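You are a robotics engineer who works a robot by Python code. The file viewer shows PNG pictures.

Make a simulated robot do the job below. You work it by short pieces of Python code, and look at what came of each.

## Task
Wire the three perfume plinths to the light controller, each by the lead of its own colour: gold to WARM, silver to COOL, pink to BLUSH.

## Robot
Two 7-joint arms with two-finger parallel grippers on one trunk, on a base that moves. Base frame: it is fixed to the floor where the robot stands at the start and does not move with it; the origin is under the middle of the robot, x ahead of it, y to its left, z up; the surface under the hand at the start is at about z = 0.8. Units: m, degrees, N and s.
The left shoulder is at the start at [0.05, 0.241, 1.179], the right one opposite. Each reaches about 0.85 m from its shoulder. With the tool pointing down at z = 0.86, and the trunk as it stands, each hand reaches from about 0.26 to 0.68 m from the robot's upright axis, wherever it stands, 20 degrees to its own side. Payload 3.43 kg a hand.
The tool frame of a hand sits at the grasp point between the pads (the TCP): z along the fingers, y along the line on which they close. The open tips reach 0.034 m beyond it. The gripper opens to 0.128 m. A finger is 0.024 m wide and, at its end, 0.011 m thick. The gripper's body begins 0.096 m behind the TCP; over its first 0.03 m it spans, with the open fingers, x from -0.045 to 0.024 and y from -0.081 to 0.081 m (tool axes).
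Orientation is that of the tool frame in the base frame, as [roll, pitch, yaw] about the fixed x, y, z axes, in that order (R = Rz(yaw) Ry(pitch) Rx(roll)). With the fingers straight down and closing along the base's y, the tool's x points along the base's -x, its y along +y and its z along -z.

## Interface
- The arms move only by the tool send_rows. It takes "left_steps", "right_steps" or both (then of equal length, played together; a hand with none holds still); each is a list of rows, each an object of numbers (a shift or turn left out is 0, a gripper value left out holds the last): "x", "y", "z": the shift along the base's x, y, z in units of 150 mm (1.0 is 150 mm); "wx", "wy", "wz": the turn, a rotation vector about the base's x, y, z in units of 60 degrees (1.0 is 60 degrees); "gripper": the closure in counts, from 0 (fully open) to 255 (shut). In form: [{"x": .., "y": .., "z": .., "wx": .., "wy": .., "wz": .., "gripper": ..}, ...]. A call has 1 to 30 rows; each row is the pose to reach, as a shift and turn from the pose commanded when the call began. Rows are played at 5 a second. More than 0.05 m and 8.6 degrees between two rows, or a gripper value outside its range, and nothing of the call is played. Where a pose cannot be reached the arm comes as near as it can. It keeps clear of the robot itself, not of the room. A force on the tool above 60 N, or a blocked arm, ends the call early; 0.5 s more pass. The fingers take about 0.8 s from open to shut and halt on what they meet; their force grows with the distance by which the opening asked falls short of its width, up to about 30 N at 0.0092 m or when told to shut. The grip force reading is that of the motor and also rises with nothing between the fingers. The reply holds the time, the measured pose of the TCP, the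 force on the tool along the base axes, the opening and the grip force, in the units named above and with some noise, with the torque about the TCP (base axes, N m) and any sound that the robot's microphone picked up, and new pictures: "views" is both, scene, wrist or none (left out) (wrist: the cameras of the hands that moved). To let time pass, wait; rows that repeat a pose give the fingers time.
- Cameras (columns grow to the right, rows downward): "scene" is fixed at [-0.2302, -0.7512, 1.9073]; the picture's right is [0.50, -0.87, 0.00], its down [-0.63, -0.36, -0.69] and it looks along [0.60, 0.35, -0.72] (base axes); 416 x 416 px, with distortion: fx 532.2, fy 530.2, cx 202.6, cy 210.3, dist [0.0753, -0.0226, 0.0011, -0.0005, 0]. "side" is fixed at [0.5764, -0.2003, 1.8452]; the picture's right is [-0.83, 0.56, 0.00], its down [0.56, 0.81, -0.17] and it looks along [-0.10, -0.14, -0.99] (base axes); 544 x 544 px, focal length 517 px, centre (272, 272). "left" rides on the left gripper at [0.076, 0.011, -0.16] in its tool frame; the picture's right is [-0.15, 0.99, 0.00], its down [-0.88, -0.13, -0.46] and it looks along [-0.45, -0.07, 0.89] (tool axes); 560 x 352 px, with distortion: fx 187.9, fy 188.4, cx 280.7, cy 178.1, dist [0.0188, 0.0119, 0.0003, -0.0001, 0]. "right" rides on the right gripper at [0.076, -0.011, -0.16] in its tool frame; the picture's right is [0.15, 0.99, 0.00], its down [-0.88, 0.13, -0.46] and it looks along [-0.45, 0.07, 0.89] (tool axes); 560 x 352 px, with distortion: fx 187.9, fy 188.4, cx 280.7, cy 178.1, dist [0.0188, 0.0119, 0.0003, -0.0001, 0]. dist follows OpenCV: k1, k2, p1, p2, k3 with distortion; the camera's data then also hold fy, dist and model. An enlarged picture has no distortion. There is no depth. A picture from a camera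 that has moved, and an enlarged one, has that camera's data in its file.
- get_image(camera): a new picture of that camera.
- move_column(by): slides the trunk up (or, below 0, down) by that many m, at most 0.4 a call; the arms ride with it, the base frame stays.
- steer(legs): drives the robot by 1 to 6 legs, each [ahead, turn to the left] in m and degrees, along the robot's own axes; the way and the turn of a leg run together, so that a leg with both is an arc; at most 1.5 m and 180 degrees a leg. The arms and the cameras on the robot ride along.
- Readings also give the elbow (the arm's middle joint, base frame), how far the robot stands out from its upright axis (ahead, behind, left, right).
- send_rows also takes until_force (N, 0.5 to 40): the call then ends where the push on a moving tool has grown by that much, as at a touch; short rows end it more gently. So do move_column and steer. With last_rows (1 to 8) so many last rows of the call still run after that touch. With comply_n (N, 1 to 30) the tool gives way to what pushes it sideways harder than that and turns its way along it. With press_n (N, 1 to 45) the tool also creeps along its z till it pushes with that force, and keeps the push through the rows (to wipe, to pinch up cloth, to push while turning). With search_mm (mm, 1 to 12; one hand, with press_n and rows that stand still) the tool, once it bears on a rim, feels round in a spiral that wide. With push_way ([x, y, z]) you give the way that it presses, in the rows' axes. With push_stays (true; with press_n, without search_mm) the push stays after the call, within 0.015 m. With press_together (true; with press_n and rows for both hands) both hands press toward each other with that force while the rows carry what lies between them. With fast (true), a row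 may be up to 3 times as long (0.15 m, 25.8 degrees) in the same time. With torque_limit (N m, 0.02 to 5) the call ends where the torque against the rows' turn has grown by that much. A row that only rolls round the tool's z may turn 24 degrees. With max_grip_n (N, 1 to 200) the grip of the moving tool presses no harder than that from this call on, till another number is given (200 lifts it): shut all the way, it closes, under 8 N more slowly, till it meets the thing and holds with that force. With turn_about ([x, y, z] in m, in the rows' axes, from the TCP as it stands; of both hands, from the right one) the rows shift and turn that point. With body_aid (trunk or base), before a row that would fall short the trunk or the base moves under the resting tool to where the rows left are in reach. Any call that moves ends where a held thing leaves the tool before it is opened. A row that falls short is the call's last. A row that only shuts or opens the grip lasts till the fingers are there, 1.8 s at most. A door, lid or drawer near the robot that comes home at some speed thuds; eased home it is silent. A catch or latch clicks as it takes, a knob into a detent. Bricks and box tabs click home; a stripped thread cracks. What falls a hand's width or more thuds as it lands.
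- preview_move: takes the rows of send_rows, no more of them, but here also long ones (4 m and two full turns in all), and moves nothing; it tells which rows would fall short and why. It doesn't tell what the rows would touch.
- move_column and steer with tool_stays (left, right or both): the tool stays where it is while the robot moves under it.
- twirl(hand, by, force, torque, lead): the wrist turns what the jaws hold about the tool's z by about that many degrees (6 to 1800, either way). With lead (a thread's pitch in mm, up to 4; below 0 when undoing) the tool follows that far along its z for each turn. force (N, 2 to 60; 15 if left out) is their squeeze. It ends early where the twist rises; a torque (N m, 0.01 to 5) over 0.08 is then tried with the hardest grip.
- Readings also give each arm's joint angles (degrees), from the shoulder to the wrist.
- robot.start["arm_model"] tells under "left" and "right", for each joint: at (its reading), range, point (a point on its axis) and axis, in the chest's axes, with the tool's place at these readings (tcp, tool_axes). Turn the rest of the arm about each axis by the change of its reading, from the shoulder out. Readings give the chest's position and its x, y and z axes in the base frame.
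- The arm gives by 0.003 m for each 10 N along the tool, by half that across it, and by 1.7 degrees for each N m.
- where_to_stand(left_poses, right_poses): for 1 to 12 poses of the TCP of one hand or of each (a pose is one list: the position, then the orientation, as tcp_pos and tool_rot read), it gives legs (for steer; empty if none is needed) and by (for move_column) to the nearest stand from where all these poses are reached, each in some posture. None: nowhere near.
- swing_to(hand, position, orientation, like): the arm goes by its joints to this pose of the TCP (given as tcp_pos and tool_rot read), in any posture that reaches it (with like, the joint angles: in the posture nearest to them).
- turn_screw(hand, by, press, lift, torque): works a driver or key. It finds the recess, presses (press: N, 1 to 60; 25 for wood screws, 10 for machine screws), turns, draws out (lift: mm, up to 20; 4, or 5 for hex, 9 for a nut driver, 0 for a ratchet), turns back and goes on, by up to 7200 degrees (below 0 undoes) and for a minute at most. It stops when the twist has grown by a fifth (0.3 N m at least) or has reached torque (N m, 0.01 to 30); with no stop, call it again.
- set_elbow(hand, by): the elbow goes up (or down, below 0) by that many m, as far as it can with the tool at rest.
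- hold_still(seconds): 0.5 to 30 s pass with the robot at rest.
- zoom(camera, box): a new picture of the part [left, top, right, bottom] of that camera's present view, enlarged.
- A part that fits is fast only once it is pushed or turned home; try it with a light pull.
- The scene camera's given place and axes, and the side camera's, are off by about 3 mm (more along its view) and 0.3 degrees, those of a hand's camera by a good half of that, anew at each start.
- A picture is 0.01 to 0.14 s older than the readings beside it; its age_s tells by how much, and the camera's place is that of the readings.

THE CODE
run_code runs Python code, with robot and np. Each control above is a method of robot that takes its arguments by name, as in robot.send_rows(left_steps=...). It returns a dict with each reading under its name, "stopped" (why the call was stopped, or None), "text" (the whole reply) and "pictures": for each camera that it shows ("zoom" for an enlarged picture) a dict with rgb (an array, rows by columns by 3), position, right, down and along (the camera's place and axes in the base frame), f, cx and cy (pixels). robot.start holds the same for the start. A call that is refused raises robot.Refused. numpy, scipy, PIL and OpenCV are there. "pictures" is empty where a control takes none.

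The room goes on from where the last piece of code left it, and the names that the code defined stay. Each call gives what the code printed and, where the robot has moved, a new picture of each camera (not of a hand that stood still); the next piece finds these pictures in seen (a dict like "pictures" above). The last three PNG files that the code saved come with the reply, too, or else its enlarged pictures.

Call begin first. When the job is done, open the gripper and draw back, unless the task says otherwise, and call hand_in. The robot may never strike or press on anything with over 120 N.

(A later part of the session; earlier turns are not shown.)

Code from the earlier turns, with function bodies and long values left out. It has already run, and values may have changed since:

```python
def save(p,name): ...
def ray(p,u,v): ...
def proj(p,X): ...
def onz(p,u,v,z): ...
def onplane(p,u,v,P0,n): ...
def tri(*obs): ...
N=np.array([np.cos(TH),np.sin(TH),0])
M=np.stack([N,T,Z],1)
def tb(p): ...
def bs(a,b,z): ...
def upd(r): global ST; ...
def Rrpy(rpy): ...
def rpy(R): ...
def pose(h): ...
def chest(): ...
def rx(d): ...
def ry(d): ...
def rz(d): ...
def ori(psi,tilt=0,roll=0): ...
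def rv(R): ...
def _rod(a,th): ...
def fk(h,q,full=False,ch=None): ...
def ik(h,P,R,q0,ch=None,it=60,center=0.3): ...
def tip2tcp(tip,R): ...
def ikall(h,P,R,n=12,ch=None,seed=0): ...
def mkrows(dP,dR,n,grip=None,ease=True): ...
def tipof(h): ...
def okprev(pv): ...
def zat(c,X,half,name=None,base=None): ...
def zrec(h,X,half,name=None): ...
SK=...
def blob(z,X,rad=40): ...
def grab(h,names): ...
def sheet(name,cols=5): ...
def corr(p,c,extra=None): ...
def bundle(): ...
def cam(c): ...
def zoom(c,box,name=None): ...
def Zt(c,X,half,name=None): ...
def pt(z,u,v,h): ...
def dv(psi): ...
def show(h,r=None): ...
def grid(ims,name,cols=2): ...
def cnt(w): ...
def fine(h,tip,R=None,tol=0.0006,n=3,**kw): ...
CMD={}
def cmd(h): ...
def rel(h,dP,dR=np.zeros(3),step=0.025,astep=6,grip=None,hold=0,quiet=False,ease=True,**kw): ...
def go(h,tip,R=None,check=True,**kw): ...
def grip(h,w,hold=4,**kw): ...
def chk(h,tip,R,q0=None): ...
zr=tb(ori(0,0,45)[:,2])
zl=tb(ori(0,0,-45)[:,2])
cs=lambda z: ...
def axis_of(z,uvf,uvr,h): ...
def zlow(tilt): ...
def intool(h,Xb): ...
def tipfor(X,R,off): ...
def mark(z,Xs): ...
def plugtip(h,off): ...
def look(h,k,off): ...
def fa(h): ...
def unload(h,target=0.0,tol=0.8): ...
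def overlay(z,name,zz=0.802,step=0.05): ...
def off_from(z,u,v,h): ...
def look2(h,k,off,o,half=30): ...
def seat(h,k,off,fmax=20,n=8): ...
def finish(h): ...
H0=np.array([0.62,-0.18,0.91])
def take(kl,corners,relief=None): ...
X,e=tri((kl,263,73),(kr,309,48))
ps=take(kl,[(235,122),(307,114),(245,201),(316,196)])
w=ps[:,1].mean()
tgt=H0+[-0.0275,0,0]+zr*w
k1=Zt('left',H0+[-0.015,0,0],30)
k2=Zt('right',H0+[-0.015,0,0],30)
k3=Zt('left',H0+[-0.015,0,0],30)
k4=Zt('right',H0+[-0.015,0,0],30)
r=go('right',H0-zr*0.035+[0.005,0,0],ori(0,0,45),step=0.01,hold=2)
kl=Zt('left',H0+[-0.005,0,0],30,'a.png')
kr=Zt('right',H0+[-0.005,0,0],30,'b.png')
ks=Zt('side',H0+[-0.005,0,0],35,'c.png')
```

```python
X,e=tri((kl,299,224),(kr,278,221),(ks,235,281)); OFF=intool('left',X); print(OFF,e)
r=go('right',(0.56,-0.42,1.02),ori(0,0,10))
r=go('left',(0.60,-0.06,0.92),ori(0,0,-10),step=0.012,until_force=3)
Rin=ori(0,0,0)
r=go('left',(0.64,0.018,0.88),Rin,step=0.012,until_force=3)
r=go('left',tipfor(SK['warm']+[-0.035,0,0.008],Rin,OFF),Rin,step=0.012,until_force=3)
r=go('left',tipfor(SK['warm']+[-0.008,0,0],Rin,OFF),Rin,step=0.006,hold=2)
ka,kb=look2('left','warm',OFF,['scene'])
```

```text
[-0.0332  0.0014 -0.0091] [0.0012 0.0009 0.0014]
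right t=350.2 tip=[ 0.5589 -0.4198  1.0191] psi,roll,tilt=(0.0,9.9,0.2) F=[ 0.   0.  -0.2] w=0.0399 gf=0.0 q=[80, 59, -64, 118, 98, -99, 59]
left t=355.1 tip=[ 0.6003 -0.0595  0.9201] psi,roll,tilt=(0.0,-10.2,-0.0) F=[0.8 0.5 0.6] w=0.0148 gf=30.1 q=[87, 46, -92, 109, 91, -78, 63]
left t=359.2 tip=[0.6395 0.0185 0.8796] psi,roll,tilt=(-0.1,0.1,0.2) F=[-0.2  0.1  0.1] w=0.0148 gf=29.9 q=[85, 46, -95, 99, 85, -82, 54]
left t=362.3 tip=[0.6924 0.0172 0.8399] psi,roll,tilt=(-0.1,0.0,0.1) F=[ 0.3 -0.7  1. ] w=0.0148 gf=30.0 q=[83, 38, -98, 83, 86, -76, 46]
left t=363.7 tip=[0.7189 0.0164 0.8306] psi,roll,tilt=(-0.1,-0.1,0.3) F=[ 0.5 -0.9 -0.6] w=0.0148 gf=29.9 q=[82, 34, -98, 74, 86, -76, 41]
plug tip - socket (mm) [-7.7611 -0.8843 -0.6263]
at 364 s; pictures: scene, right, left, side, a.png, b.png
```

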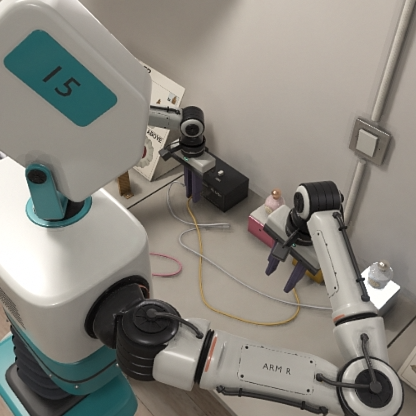

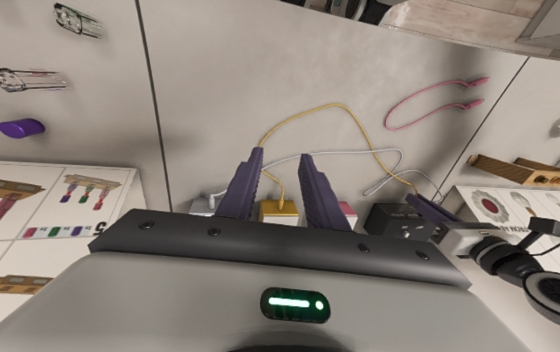

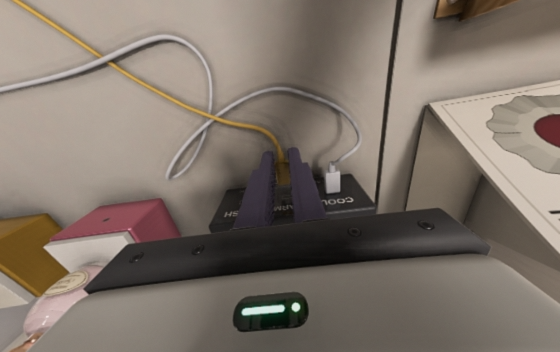

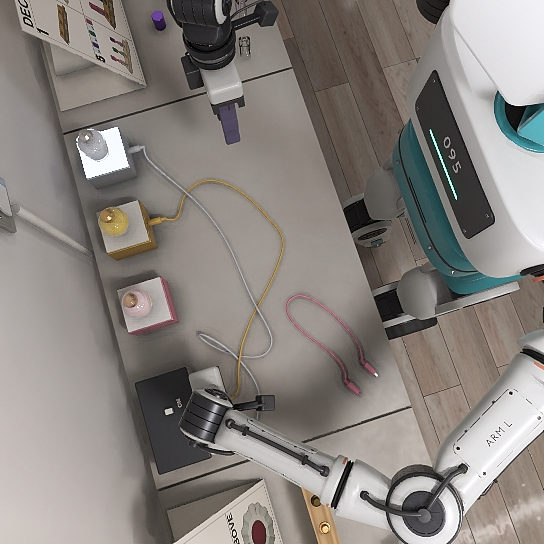

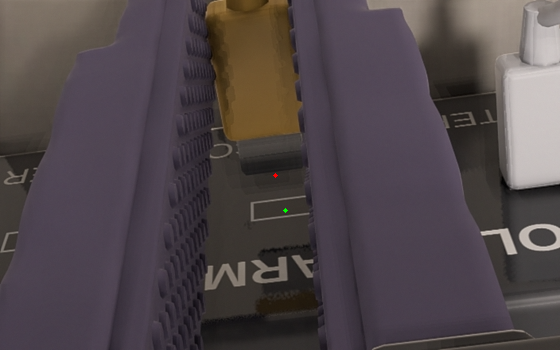

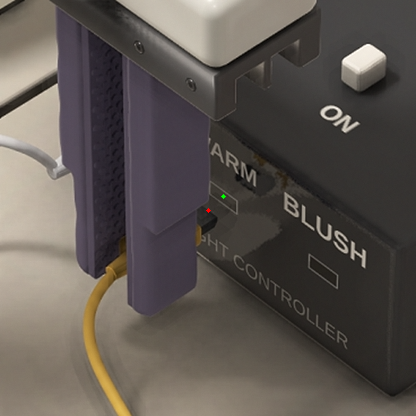

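```python
r=go('left',(0.7225,0.0175,0.8314),step=0.002)
r=rel('left',N*0.012,step=0.0007,ease=False,until_force=4)
ka,kb=look2('left','warm',OFF,['scene'])
```

```text
left t=364.3 tip=[0.721  0.0188 0.8317] psi,roll,tilt=(0.0,-0.1,-0.1) F=[-0.4  0.1 -0.6] w=0.0148 gf=30.3 q=[81, 33, -98, 72, 87, -76, 40]
left t=368.0 tip=[0.7309 0.0182 0.8325] psi,roll,tilt=(0.1,-0.1,-0.2) F=[-1.5  0.1  0.6] w=0.0148 gf=30.1 q=[81, 32, -97, 69, 87, -77, 38]
    ["stopped in row 16 (left hand): the force on the tool changed by as much as was asked; the commanded pose now lies on the row's line, as far along as the tool got"]
plug tip - socket (mm) [4.316  1.0422 0.9837]
at 368 s; pictures: scene, left, side, a.png, b.png
```

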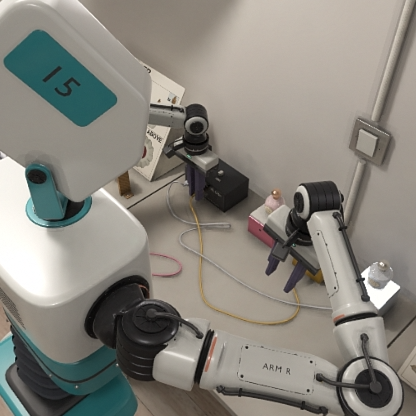

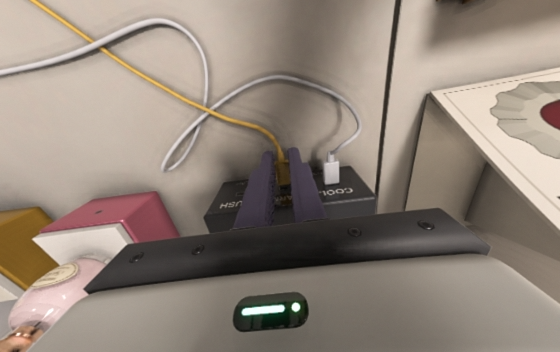

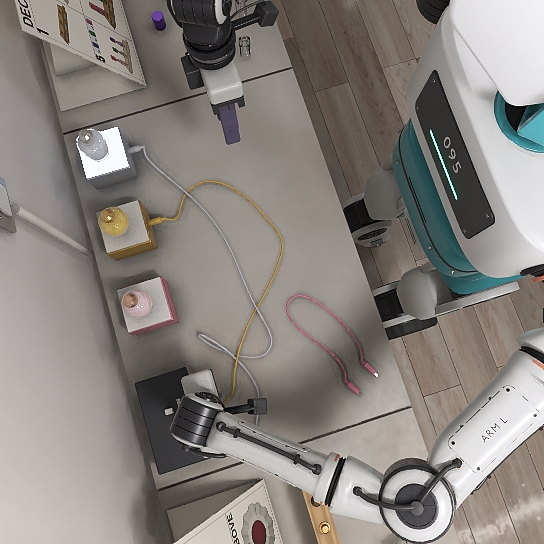

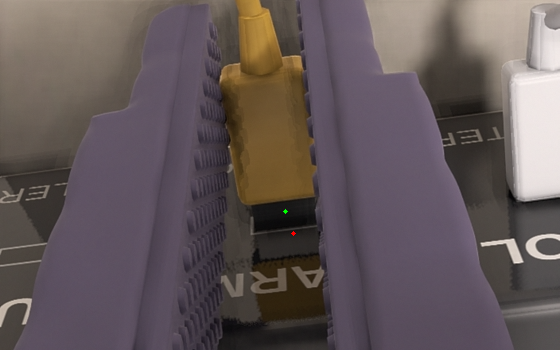

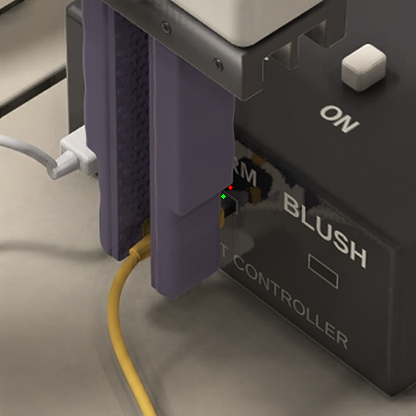

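```python
ok=seat('left','warm',OFF); print(ok)
ka,kb=look2('left','warm',OFF,['scene'])
```

```text
left t=369.0 tip=[0.731  0.0182 0.8327] psi,roll,tilt=(-0.1,0.0,-0.5) F=[-6.2  0.4  1.9] w=0.0148 gf=30.0 q=[81, 31, -97, 68, 88, -77, 38]
   depth [4.5 1.  1. ]
left t=370.1 tip=[0.7319 0.0185 0.8305] psi,roll,tilt=(-0.1,0.2,-0.5) F=[-8.6  0.8  3.3] w=0.0148 gf=30.4 q=[81, 31, -97, 67, 88, -77, 38]
   depth [ 5.4  1.2 -1.2]
left t=371.3 tip=[0.7348 0.0188 0.8306] psi,roll,tilt=(-0.1,0.1,-0.6) F=[-8.8  0.5  1.4] w=0.0148 gf=29.6 q=[81, 30, -97, 66, 88, -77, 37]
   depth [ 8.3  1.5 -1.1]
left t=372.6 tip=[0.7375 0.0187 0.8305] psi,roll,tilt=(-0.1,0.2,-0.6) F=[-10.3   0.8   2.9] w=0.0148 gf=30.0 q=[81, 30, -97, 65, 88, -77, 36]
    ['heard: snap']
   depth [11.   1.4 -1.2]
left t=373.7 tip=[0.7375 0.0187 0.8306] psi,roll,tilt=(-0.1,0.2,-1.0) F=[-15.9   1.3   3.5] w=0.0148 gf=30.5 q=[81, 30, -96, 64, 88, -78, 36]
   depth [11.1  1.4 -1.4]
True
plug tip - socket (mm) [11.0667  1.4118 -1.3689]
at 374 s; pictures: scene, left, side, a.png, b.png
```

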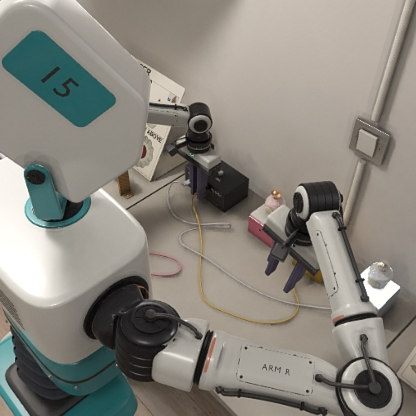

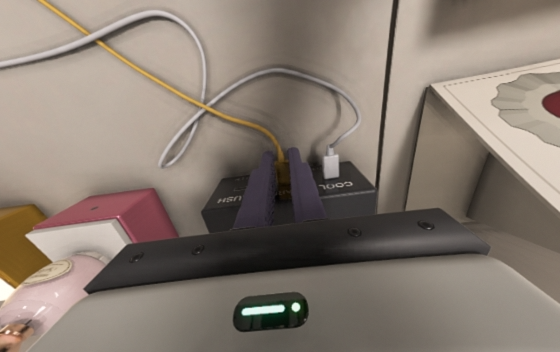

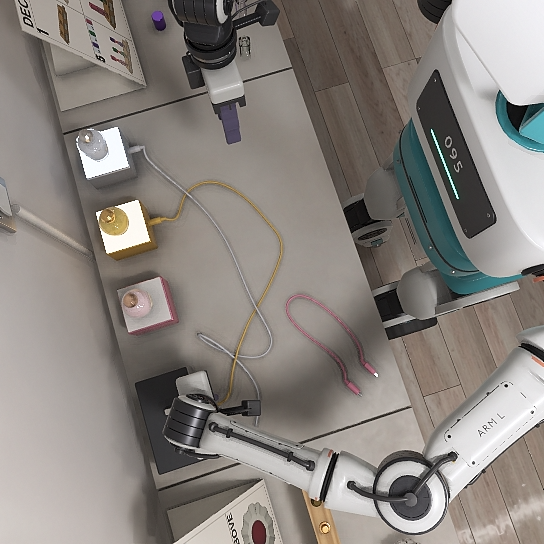

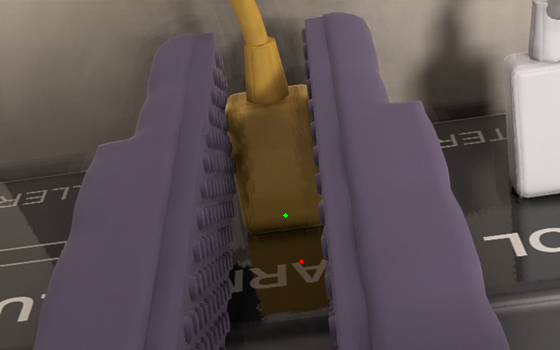

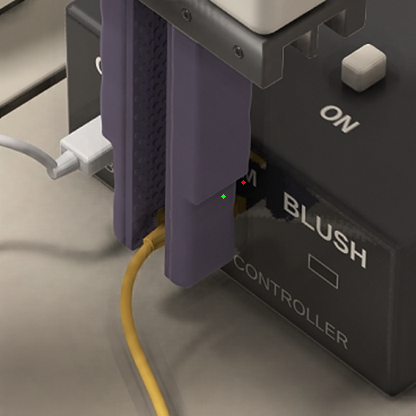

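```python
finish('left')
r=go('left',(0.60,0.06,1.02),ori(0,0))
k=Zt('side',(0.45,0.05,0.805),35,'a.png')
for h in('left','right'):
    for tip,psi,tilt in[((0.467,0.07,0.803),120,8),((0.425,0.062,0.802),117,0)]:
        R=ori(psi,tilt); P=tip2tcp(bs(*tip),R)
        print(h,tip,[(np.round(q).astype(int).tolist(),round(m),np.round(el,2).tolist()) for q,m,el in ikall(h,P,R,10)[:4]])
        p,Rc=cmd(h)
        print('   ',robot.preview_move(**{h+'_steps':mkrows(P-p,rv(R@Rc.T),12,ease=False)})['text'])
```

```text
F [-15.3   2.1   3.9] tip [0.7375 0.0187 0.8306]
  F [-5.2  0.7 -0.6] tip [0.7375 0.0187 0.8304]
  F [-3.3 -1.3 -1.8] tip [0.7377 0.0187 0.8303]
  F [-2.5  0.1 -2.2] tip [0.7377 0.0187 0.8303]
  F [ 0.1 -1.8 -2.8] tip [0.7376 0.0187 0.8302]
  F [ 0.1  0.  -0.9] tip [0.7377 0.0186 0.8301]
  F [ 2.   1.4 -0.1] tip [0.7376 0.0186 0.8301]
  F [1.5 1.  0.6] tip [0.7376 0.0187 0.8301]
left t=382.8 tip=[0.7372 0.0168 0.831 ] psi,roll,tilt=(0.0,0.1,0.1) F=[ 1.4 -0.  -0.4] w=0.0299 gf=0.1 q=[81, 31, -96, 67, 87, -77, 38]
left t=384.4 tip=[0.728  0.0172 0.8606] psi,roll,tilt=(0.0,0.1,0.2) F=[-0.4  0.1  0.4] w=0.0299 gf=0.1 q=[84, 33, -95, 72, 87, -80, 40]
left t=385.7 tip=[0.699  0.0175 0.9104] psi,roll,tilt=(0.0,0.1,0.2) F=[0.3 0.3 0. ] w=0.0299 gf=0.1 q=[88, 39, -93, 84, 88, -85, 46]
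left t=387.6 tip=[0.5992 0.0603 1.0208] psi,roll,tilt=(0.1,-0.1,0.0) F=[1.1 0.3 0.1] w=0.0299 gf=0.0 q=[102, 56, -90, 108, 100, -97, 53]
left (0.467, 0.07, 0.803) [([55, 62, -82, 129, -116, 90, 7], 15, [0.36, 0.3, 1.12]), ([79, 61, -109, 129, -111, 79, 12], 15, [0.38, 0.3, 1.17]), ([14, 47, -33, 129, 48, -114, 171], 1, [0.29, 0.26, 1.0])]
    every row is in reach
left (0.425, 0.062, 0.802) [([22, 69, -53, 140, -125, 87, 1], 4, [0.28, 0.32, 1.1]), ([68, 73, -103, 140, -121, 74, 9], 4, [0.32, 0.33, 1.16]), ([-6, 49, -18, 140, 45, -107, 165], 4, [0.22, 0.27, 1.0])]
    every row is in reach
right (0.467, 0.07, 0.803) []
    right hand would fall short: row 11, 12 (row 11: the arm would meet the robot's body; short by 0.031 m and 7.0 degrees; no clear posture reaches the last pose from here; it does with the tool turned by [29.0, 7.0, 0.0] degrees about the base axes; with body_aid the robot looks for a place from which the rows are in reach)
right (0.425, 0.062, 0.802) []
    right hand would fall short: row 10, 11, 12 (row 10: the arm would meet the robot's body; short by 0.012 m and 2.0 degrees; no clear posture reaches the last pose from here; it does with the tool turned by [30.0, 5.0, 0.0] degrees about the base axes; with body_aid the robot looks for a place from which the rows are in reach)
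at 388 s; pictures: scene, left, side, a.png
```

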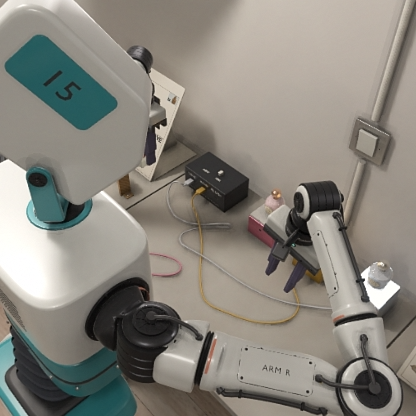

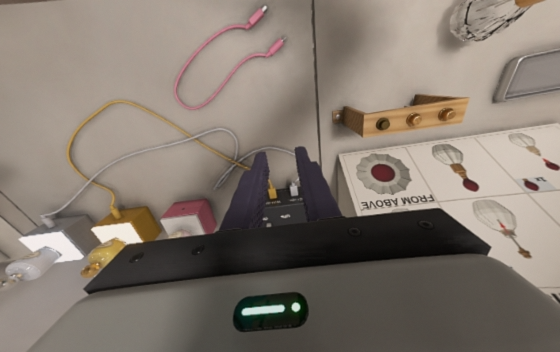

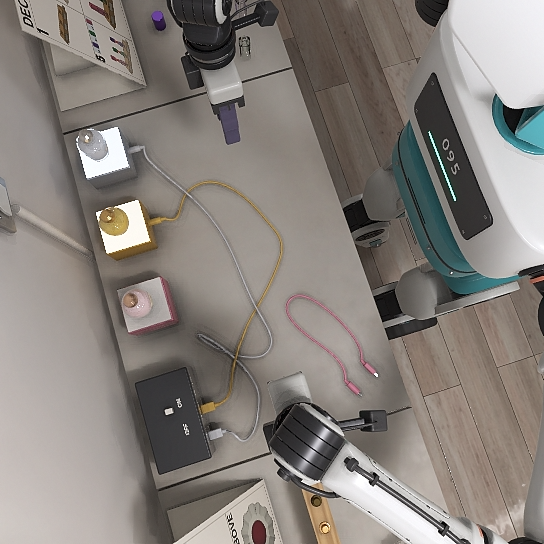

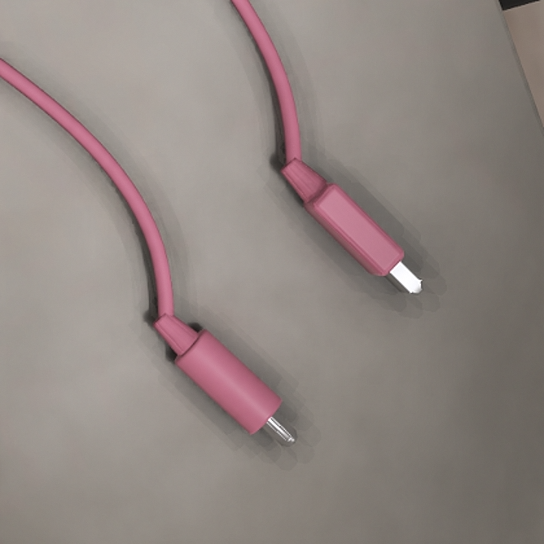

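```python
f,b,psi=axis_of(k,(267,414),(193,346),0.8063)
c=f*[1,1,0]-dv(psi)*0.016
r=go('left',(0.50,0.04,1.03),ori(10,0))
R=ori(90,5); P=tip2tcp(bs(0.50,0.04,1.02),R)
q,e,m,el=ik('left',P,R,[90,62,-90,125,-90,90,-25]); print(q,e,m,tb(el))
r=upd(robot.swing_to(hand='left',position=P.tolist(),orientation=rpy(R).tolist(),like=q.tolist())); CMD.pop('left',None); show('left',r)
r=go('left',c+[0,0,0.90],ori(psi,8),grip=cnt(0.024))
r=go('left',c+[0,0,0.835],ori(psi,8),hold=1)
k1=Zt('left',c+[0,0,0.807],30,'a.png')
```

```text
front [0.4636 0.0818 0.8063] rear [0.4759 0.0603 0.8063] L 0.0248 psi 119.7
left t=388.9 tip=[0.5    0.0398 1.03  ] psi,roll,tilt=(9.9,0.1,0.1) F=[-0.5 -1.4 -0.2] w=0.0299 gf=0.1 q=[105, 64, -86, 130, 106, -98, 78]
[ 120.3244   58.2199 -106.4244  130.3507  -73.5485   92.1529  -20.0672] 3.7070626513753784e-16 13.649339010056792 [0.3792 0.2917 1.296 ]
left t=394.1 tip=[0.4981 0.0403 1.0208] psi,roll,tilt=(90.0,-0.2,5.0) F=[ 0.8 -0.1  0.5] w=0.0299 gf=0.0 q=[118, 58, -104, 130, -74, 93, -19]
left t=395.9 tip=[0.4723 0.0676 0.8981] psi,roll,tilt=(119.7,0.0,8.0) F=[ 0.5  0.5 -0.3] w=0.024 gf=0.1 q=[103, 62, -114, 134, -93, 84, 11]
left t=397.0 tip=[0.473  0.0683 0.8349] psi,roll,tilt=(119.7,0.0,8.0) F=[ 0.   0.2 -0.5] w=0.024 gf=0.0 q=[94, 59, -119, 130, -104, 77, 13]
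at 397 s; pictures: scene, left, side, a.png
```

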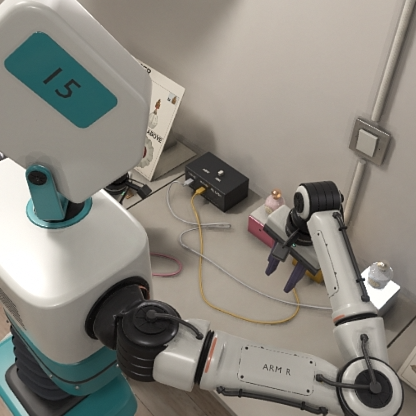

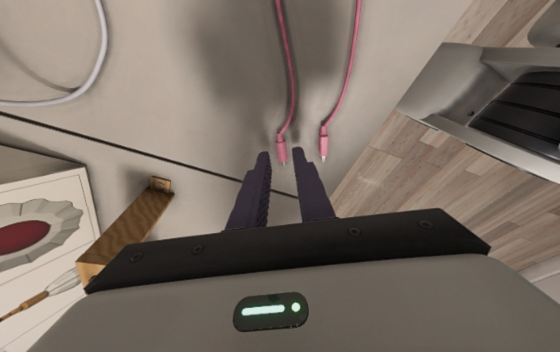

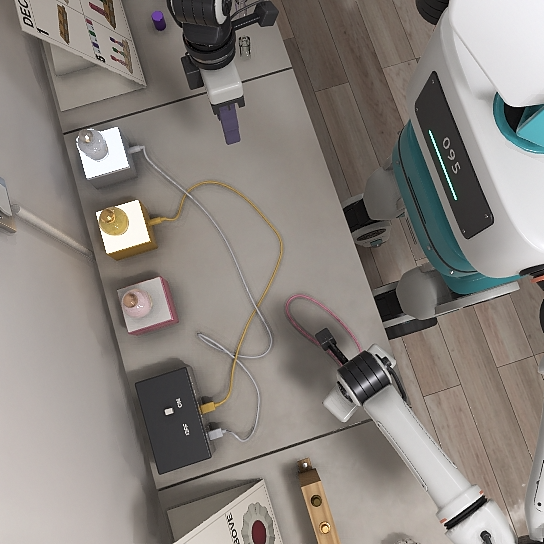

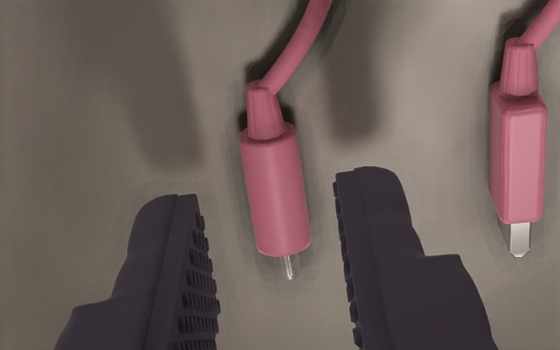

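```python
f1,b1,psi=axis_of(k1,(285,247),(267,134),0.8063)
c=(f1+f)/2*[1,1,0]-dv(psi)*0.016
r=go('left',c+[0,0,0.822],ori(psi,8),step=0.012)
r=go('left',c+[0,0,zlow(8)-0.0003],step=0.004,until_force=4)
k2=Zt('left',c+[0,0,0.807],30)
r=grip('left',None)
k3=Zt('left',c+[0,0,0.807],30)
r=go('left',c+[0.03,-0.01,0.88],step=0.012)
k4=Zt('left',tipof('left')+[0,0,0.005],30)
grid([k2['rgb'],k3['rgb'],k4['rgb']],'a.png')
```

```text
front [0.4641 0.0844 0.8063] rear [0.4772 0.0614 0.8063] L 0.0265 psi 119.7
left t=397.8 tip=[0.4731 0.0696 0.8214] psi,roll,tilt=(119.6,0.0,8.0) F=[-0.3  0.5  1.1] w=0.024 gf=0.1 q=[92, 59, -120, 129, -106, 75, 13]
left t=399.1 tip=[0.472  0.0695 0.8034] psi,roll,tilt=(119.7,0.0,8.0) F=[ 0.8 -0.8  0. ] w=0.024 gf=0.0 q=[89, 58, -121, 127, -109, 73, 14]
left t=400.7 tip=[0.472  0.0695 0.8033] psi,roll,tilt=(119.7,0.0,8.0) F=[-0.1  0.3  0.6] w=0.0105 gf=29.9 q=[89, 58, -121, 127, -109, 73, 14]
left t=402.5 tip=[0.502  0.0583 0.8809] psi,roll,tilt=(119.7,0.0,8.0) F=[-0.1 -0.3 -0.2] w=0.0105 gf=30.4 q=[100, 57, -115, 127, -94, 81, 9]
at 403 s; pictures: scene, left, side, a.png
```

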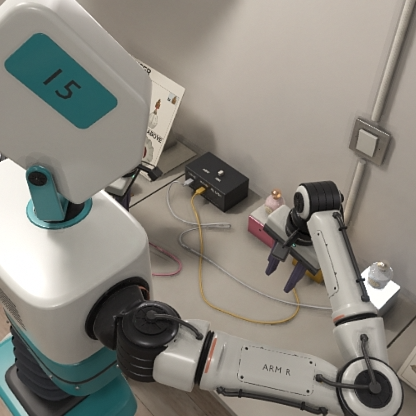

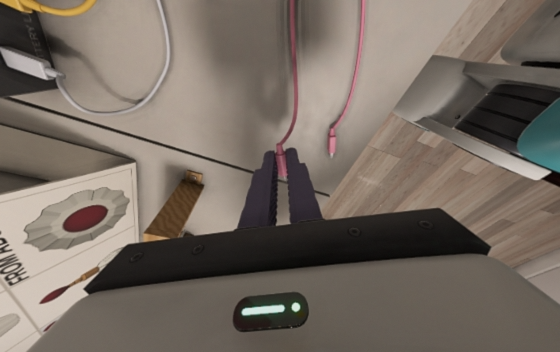

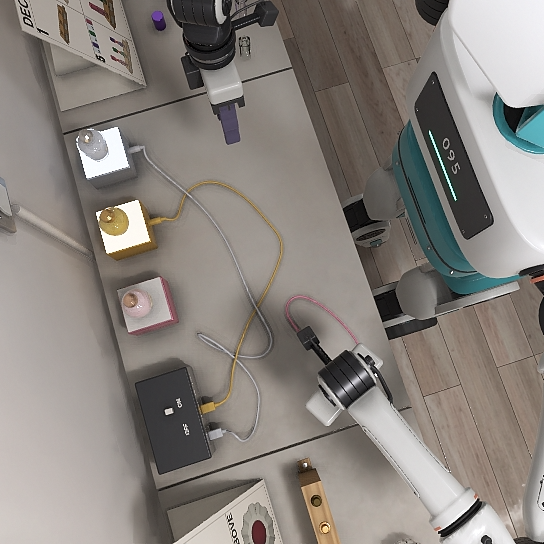

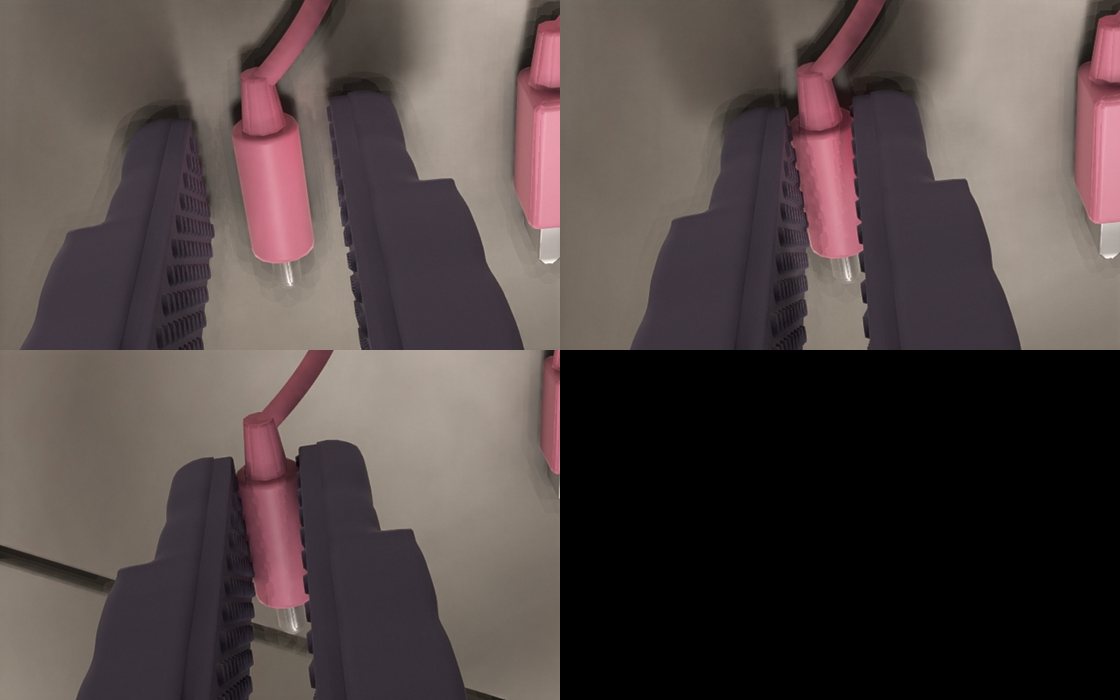

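```python
OFFL=off_from(k3,287,281,0.8063); print(OFFL); OFFL[1]=0
r=go('right',(0.55,-0.52,1.02),ori(10,0))
r=go('left',(0.61,0.0,0.92),ori(70,8),step=0.012,until_force=3)
r=go('left',(0.67,-0.13,0.92),ori(25,8),step=0.012,until_force=3)
Rin=ori(0,8)
r=go('left',(0.69,-0.20,0.88),Rin,step=0.012,until_force=3)
r=go('left',tipfor(SK['pink']+[-0.03,0,0.003],Rin,OFFL),Rin,step=0.01,until_force=3)
r=go('left',tipfor(SK['pink']+[-0.008,0,0.0],Rin,OFFL),Rin,step=0.005,hold=1)
ka,kb=look2('left','pink',OFFL,['scene'])
```

```text
[-0.0251 -0.0018  0.0005]
right t=403.9 tip=[ 0.5483 -0.5208  1.0198] psi,roll,tilt=(10.2,0.0,0.0) F=[0. 0. 0.] w=0.0399 gf=0.1 q=[80, 68, -63, 117, 95, -107, 39]
left t=409.3 tip=[ 0.6113 -0.0011  0.9178] psi,roll,tilt=(70.1,0.3,8.2) F=[ 0.1 -0.4 -0.2] w=0.0105 gf=30.0 q=[102, 40, -110, 108, -90, 82, -42]
left t=415.4 tip=[ 0.6698 -0.1302  0.9189] psi,roll,tilt=(24.9,0.4,8.0) F=[ 0.3  0.2 -0.4] w=0.0105 gf=30.1 q=[99, 19, -106, 90, -90, 78, -84]
left t=419.0 tip=[ 0.6908 -0.1998  0.8803] psi,roll,tilt=(0.3,0.0,7.7) F=[-0.3  0.4 -0.2] w=0.0105 gf=30.4 q=[93, 8, -105, 77, -92, 74, -109]
left t=421.2 tip=[ 0.706  -0.2014  0.8406] psi,roll,tilt=(-0.1,0.1,8.0) F=[ 1.1 -0.1  0.1] w=0.0105 gf=29.8 q=[88, 6, -107, 71, -94, 70, -113]
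left t=422.6 tip=[ 0.7266 -0.2006  0.837 ] psi,roll,tilt=(-0.1,0.1,7.9) F=[-0.6  0.  -0.2] w=0.0105 gf=30.0 q=[87, 4, -106, 64, -93, 70, -118]
plug tip - socket (mm) [-8.3682  0.5662 -0.4231]
at 423 s; pictures: scene, right, left, side, a.png, b.png
```

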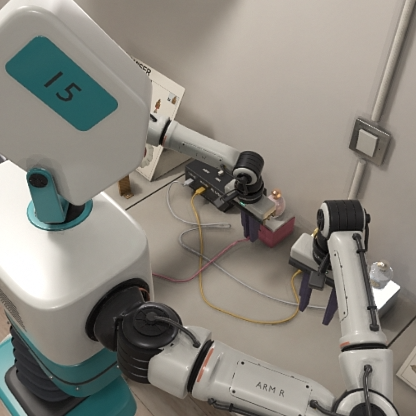

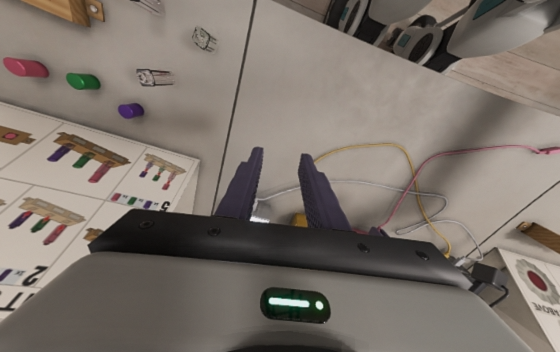

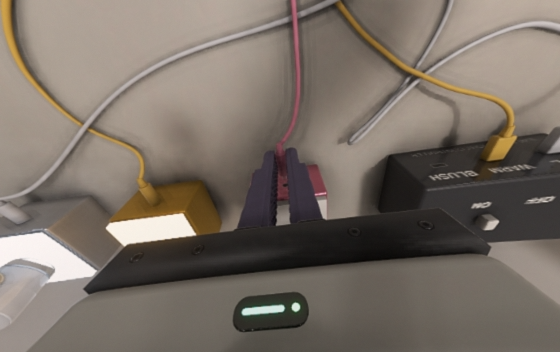

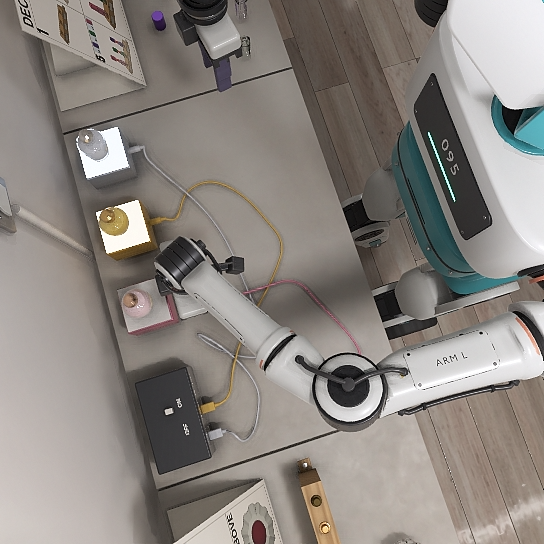

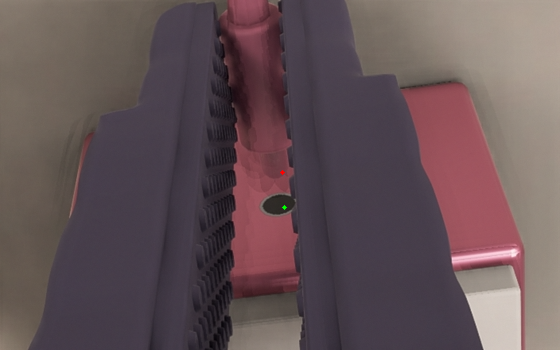

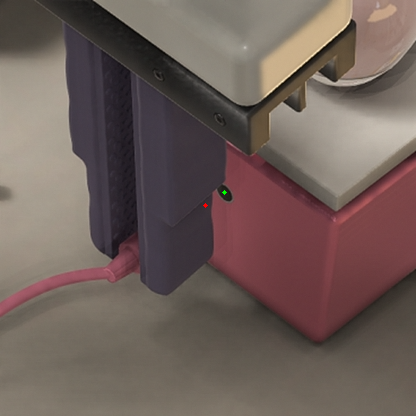

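```python
r=rel('left',M@np.array([0.016,0,0]),step=0.0008,ease=False,until_force=4)
ka,kb=look2('left','pink',OFFL,['scene'])
```

```text
left t=426.5 tip=[ 0.7378 -0.2011  0.8359] psi,roll,tilt=(-0.2,0.0,7.9) F=[-0.6 -0.4 -1.2] w=0.0105 gf=29.1 q=[86, 2, -106, 59, -92, 70, -121]
    ["stopped in row 17 (left hand): the force on the tool changed by as much as was asked; the commanded pose now lies on the row's line, as far along as the tool got"]
plug tip - socket (mm) [ 2.8477 -0.0436 -1.5232]
at 427 s; pictures: scene, left, side, a.png, b.png
```

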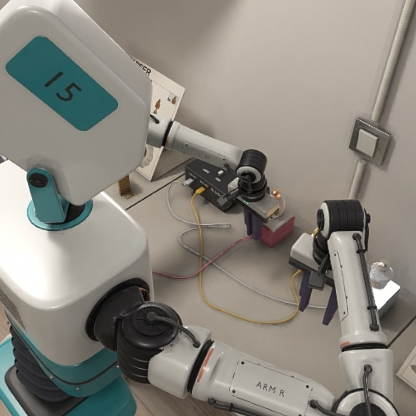

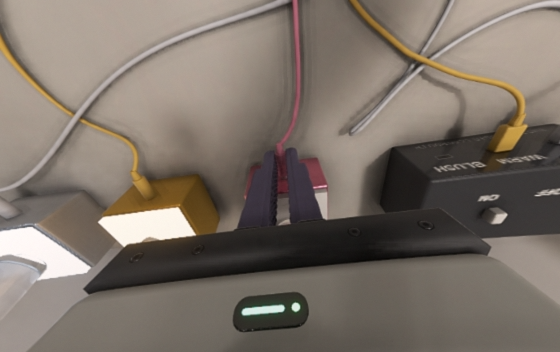

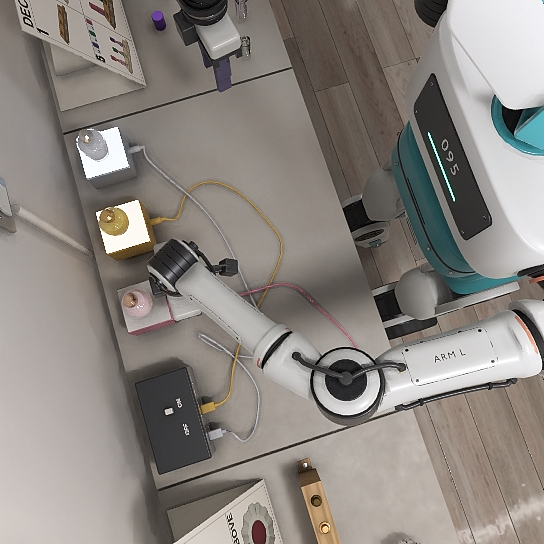

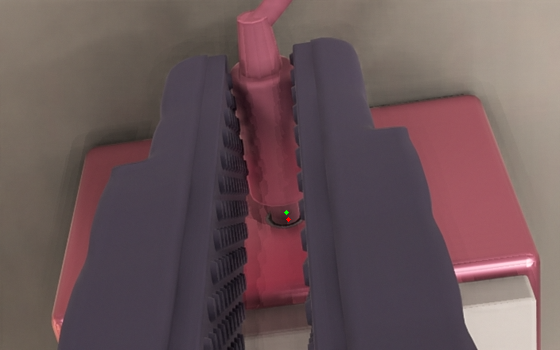

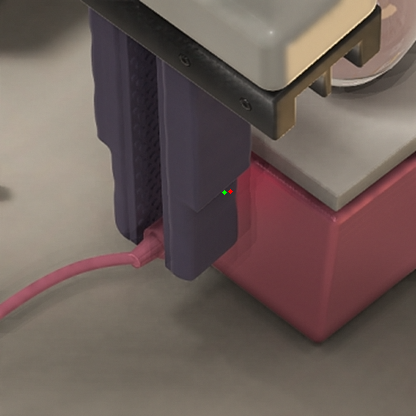

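```python
ok=seat('left','pink',OFFL); print(ok)
ka,kb=look2('left','pink',OFFL,['scene'])
if ok:
    finish('left')
    r=go('left',(0.62,-0.08,1.0),ori(30,5))
    r=go('left',(0.55,0.16,1.08),ori(60,0))
    k=zoom('side',[170,250,400,480]); overlay(k,'c.png')
```

```text
left t=427.6 tip=[ 0.7379 -0.2011  0.8362] psi,roll,tilt=(-0.2,0.1,7.3) F=[-5.1 -0.6 -0.9] w=0.0105 gf=29.7 q=[86, 2, -106, 58, -92, 71, -122]
   depth [ 3.  -0.1 -1.5]
left t=428.7 tip=[ 0.7398 -0.2011  0.837 ] psi,roll,tilt=(-0.2,0.1,7.2) F=[-5.8 -0.5 -1.7] w=0.0105 gf=29.6 q=[86, 2, -105, 57, -91, 71, -122]
   depth [ 4.9  0.  -0.8]
left t=429.8 tip=[ 0.7404 -0.2013  0.8363] psi,roll,tilt=(-0.2,0.1,6.7) F=[-11.7   1.8   0.5] w=0.0105 gf=30.4 q=[86, 1, -105, 56, -91, 71, -123]
   depth [ 5.5 -0.2 -1.6]
left t=431.0 tip=[ 0.7442 -0.2008  0.8367] psi,roll,tilt=(-0.3,0.2,6.9) F=[-9.8  0.6 -1.9] w=0.0105 gf=30.0 q=[86, 1, -105, 55, -91, 71, -124]
    ['heard: snap']
   depth [ 9.3  0.3 -1.1]
left t=432.1 tip=[ 0.7445 -0.2007  0.8368] psi,roll,tilt=(-0.2,0.3,6.6) F=[-14.9   2.5   0.4] w=0.0105 gf=30.4 q=[85, 0, -105, 53, -90, 72, -125]
   depth [ 9.6  0.4 -1.2]
True
plug tip - socket (mm) [ 9.5854  0.3887 -1.1855]
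  F [-15.3   1.7   0.3] tip [ 0.7445 -0.2008  0.8368]
  F [-4.   0.6 -2.4] tip [ 0.7445 -0.2008  0.8366]
  F [-4.3 -1.5  0.3] tip [ 0.7445 -0.2008  0.8365]
  F [-1.9 -1.7 -0.2] tip [ 0.7445 -0.2007  0.8364]
  F [ 0.3 -1.5 -3.3] tip [ 0.7445 -0.2007  0.8364]
  F [-0.5 -0.  -0.4] tip [ 0.7445 -0.2007  0.8363]
  F [ 2.7 -0.9 -0.2] tip [ 0.745  -0.2012  0.8364]
  F [ 3.2 -1.  -1.8] tip [ 0.745  -0.2013  0.8364]
  F [-0.5 -0.2  0.7] tip [ 0.745  -0.2013  0.8364]
left t=442.2 tip=[ 0.7449 -0.2012  0.8364] psi,roll,tilt=(-0.1,0.1,8.0) F=[ 0.2 -0.2 -0.2] w=0.0306 gf=0.0 q=[86, 2, -106, 57, -92, 70, -122]
left t=443.7 tip=[ 0.7363 -0.2027  0.8671] psi,roll,tilt=(-0.1,0.1,8.1) F=[-0.5  0.8 -0.2] w=0.0306 gf=0.0 q=[89, 3, -104, 62, -91, 73, -120]
left t=444.9 tip=[ 0.7059 -0.2011  0.9167] psi,roll,tilt=(0.0,0.0,8.1) F=[ 0.3 -0.5  0. ] w=0.0306 gf=0.0 q=[95, 8, -102, 74, -89, 77, -113]
left t=446.9 tip=[ 0.6204 -0.0811  1.0009] psi,roll,tilt=(30.2,0.0,4.8) F=[-0.   0.5 -0.7] w=0.0306 gf=0.2 q=[107, 32, -100, 104, -81, 87, -79]
left t=449.6 tip=[0.5512 0.1593 1.0798] psi,roll,tilt=(59.9,-0.2,0.0) F=[-0.1 -0.   1.2] w=0.0306 gf=0.1 q=[118, 73, -96, 111, -75, 106, -80]
at 450 s; pictures: scene, left, side, a.png, b.png, c.png
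```

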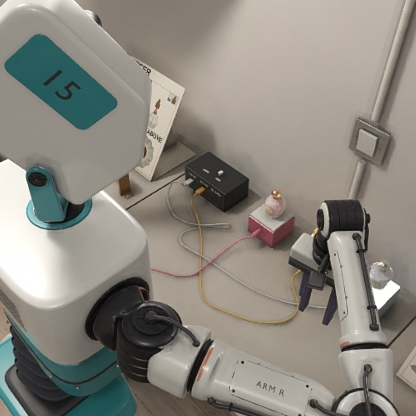

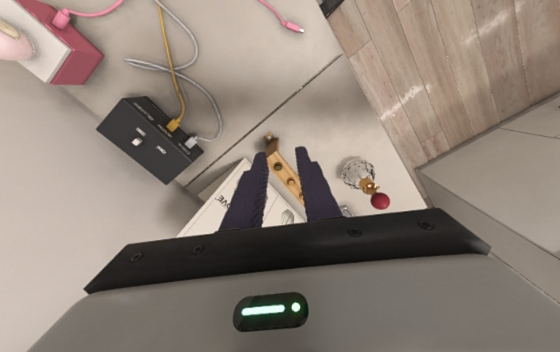

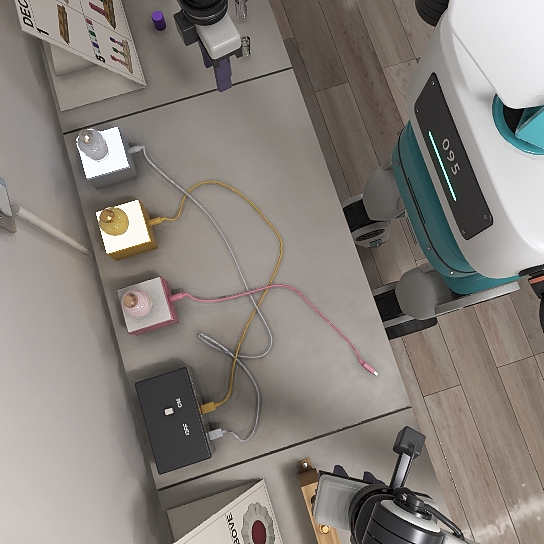

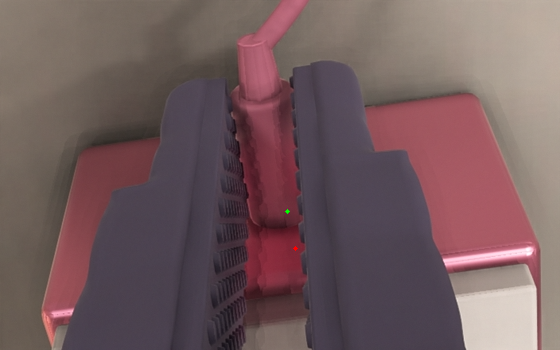

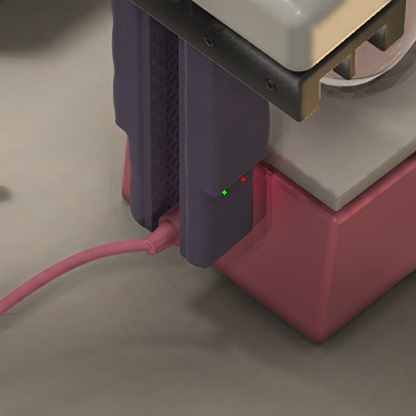

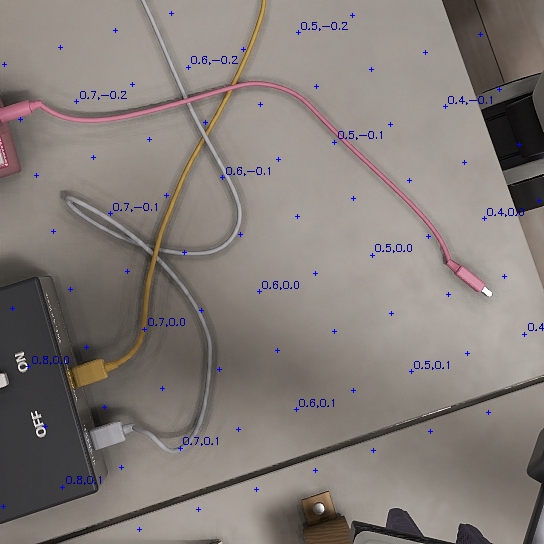

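```python
for tip in[(0.54,-0.0,0.802),(0.53,-0.03,0.802),(0.52,-0.05,0.802),(0.50,-0.05,0.802)]:
    R=ori(80,0); P=tip2tcp(bs(*tip),R); p,Rc=cmd('right')
    chk('right',tip,R)
    print('   ',robot.preview_move(right_steps=mkrows(P-p,rv(R@Rc.T),12,ease=False))['text'])
f,b,psi=axis_of(k,(482,288),(458,269),0.808)
c=(f+b)/2*[1,1,0]
r=go('left',c+[0.04,0,0.95],ori(105,8),grip=cnt(0.026))
r=go('left',c+[0,0,0.835],ori(psi,8),hold=1)
k1=Zt('left',c+[0,0,0.807],30,'a.png')
```

```text
right [ 0.54  -0.     0.802] err 0.0479 margin 1 [69, -22, -93, 52, 71, -84, -1] elbow [ 0.47 -0.31  1.11]
    right hand would fall short: row 12 (row 12: the arm would meet the robot's body; short by 0.044 m and 5.0 degrees; no clear posture reaches the last pose from here; it does with the tool turned by [13.0, -7.0, 0.0] degrees about the base axes; with body_aid the robot looks for a place from which the rows are in reach)
right [ 0.53  -0.03   0.802] err 0.0000 margin 4 [70, -19, -95, 64, 73, -83, 5] elbow [ 0.48 -0.32  1.11]
    right hand would fall short: row 12 (row 12: the arm would meet the robot's body; short by 0.011 m and 1.0 degrees; no clear posture reaches the last pose from here; it does with the tool turned by [14.0, 5.0, 0.0] degrees about the base axes; with body_aid the robot looks for a place from which the rows are in reach)
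right [ 0.52  -0.05   0.802] err 0.0000 margin 8 [71, -15, -97, 72, 73, -83, 8] elbow [ 0.49 -0.35  1.12]
    every row is in reach
right [ 0.5   -0.05   0.802] err 0.0000 margin 9 [71, -14, -98, 76, 73, -83, 12] elbow [ 0.49 -0.35  1.11]
    every row is in reach
front [0.4219 0.0537 0.808 ] rear [0.4358 0.0329 0.808 ] L 0.0250 psi 123.7
left t=451.8 tip=[0.4687 0.0443 0.9494] psi,roll,tilt=(105.2,-0.2,8.1) F=[0.5 0.  0.2] w=0.0266 gf=0.0 q=[109, 58, -109, 137, -85, 89, 3]
left t=453.5 tip=[0.4289 0.0441 0.8342] psi,roll,tilt=(123.9,-0.1,8.1) F=[-0.7  0.3  0.6] w=0.0266 gf=0.1 q=[92, 57, -120, 138, -107, 78, 28]
at 453 s; pictures: scene, left, side, a.png
```

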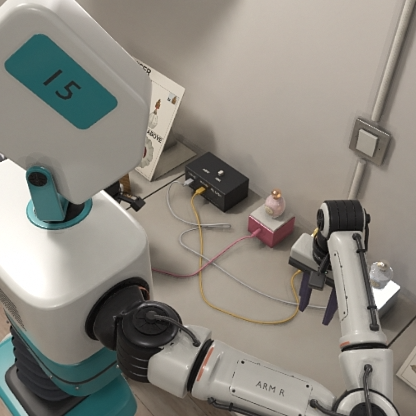

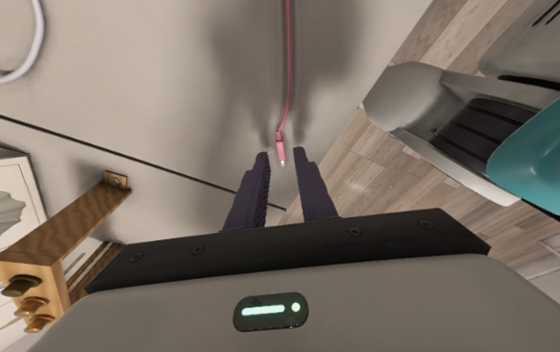

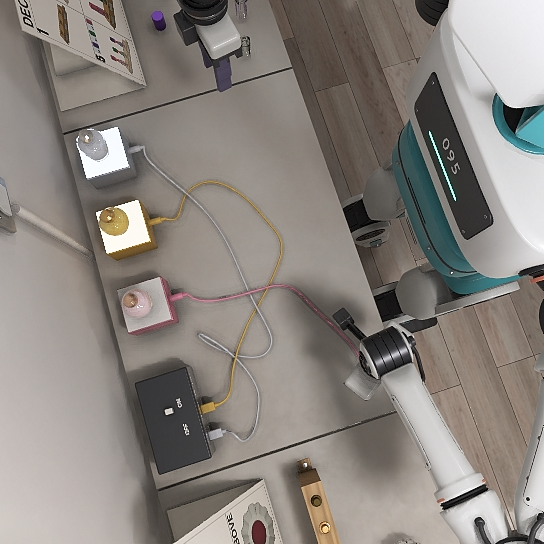

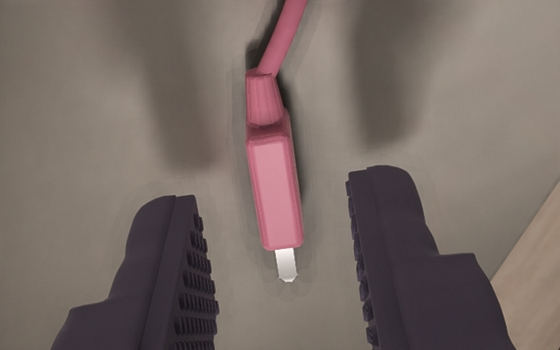

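```python
f1,b1,psi=axis_of(k1,(283,248),(268,140),0.8155)
c=(f1+b1)/2*[1,1,0]
r=go('left',c+[0,0,0.824],ori(psi,8),step=0.012)
r=go('left',c+[0,0,zlow(8)],step=0.004,until_force=4)
r=grip('left',None)
r=go('left',c+[0.02,-0.01,0.86],step=0.012)
r=go('left',(0.53,-0.03,0.87),ori(70,8),step=0.012,until_force=3)
r=go('left',(0.535,-0.085,0.85),ori(35,8),step=0.012,until_force=3)
r=go('left',(0.535,-0.085,0.82),step=0.012)
r=go('left',(0.535,-0.085,zlow(8)),step=0.004,until_force=4)
k2=Zt('left',(0.535,-0.085,0.807),50,'a.png')
```

```text
front [0.423  0.0549 0.8155] rear [0.4361 0.0345 0.8155] L 0.0243 psi 122.8
left t=454.1 tip=[0.4307 0.0436 0.824 ] psi,roll,tilt=(122.9,-0.2,8.1) F=[ 0.1  0.2 -0.8] w=0.0266 gf=0.1 q=[90, 56, -120, 137, -109, 77, 27]
left t=455.8 tip=[0.4297 0.044  0.8022] psi,roll,tilt=(122.9,-0.1,8.2) F=[-0.1  0.2 -0.7] w=0.0266 gf=0.0 q=[87, 55, -122, 135, -113, 75, 27]
left t=457.7 tip=[0.4297 0.0441 0.8022] psi,roll,tilt=(122.8,0.2,8.0) F=[ 1.   0.1 -0.1] w=0.0077 gf=30.1 q=[87, 56, -122, 134, -112, 75, 27]
left t=459.3 tip=[0.4499 0.034  0.8596] psi,roll,tilt=(122.8,0.2,8.1) F=[ 0.2 -0.8  0.2] w=0.0077 gf=30.4 q=[95, 55, -116, 135, -100, 80, 24]
left t=463.7 tip=[ 0.5298 -0.0304  0.8702] psi,roll,tilt=(69.8,0.1,7.8) F=[ 0.7  1.2 -0.7] w=0.0077 gf=29.9 q=[97, 38, -113, 123, -99, 78, -24]
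left t=466.4 tip=[ 0.5349 -0.0859  0.8506] psi,roll,tilt=(34.9,0.0,8.2) F=[-0.3  0.3 -0.2] w=0.0077 gf=30.3 q=[94, 28, -115, 121, -105, 74, -49]
left t=467.4 tip=[ 0.5345 -0.0843  0.8208] psi,roll,tilt=(35.0,0.0,8.2) F=[ 0.   0.  -0.2] w=0.0077 gf=30.0 q=[91, 28, -117, 118, -110, 71, -49]
left t=468.8 tip=[ 0.5349 -0.0848  0.8028] psi,roll,tilt=(35.0,0.0,8.1) F=[-0.6 -0.1 -0.5] w=0.0077 gf=30.3 q=[89, 27, -118, 117, -112, 70, -48]
at 469 s; pictures: scene, left, side, a.png
```

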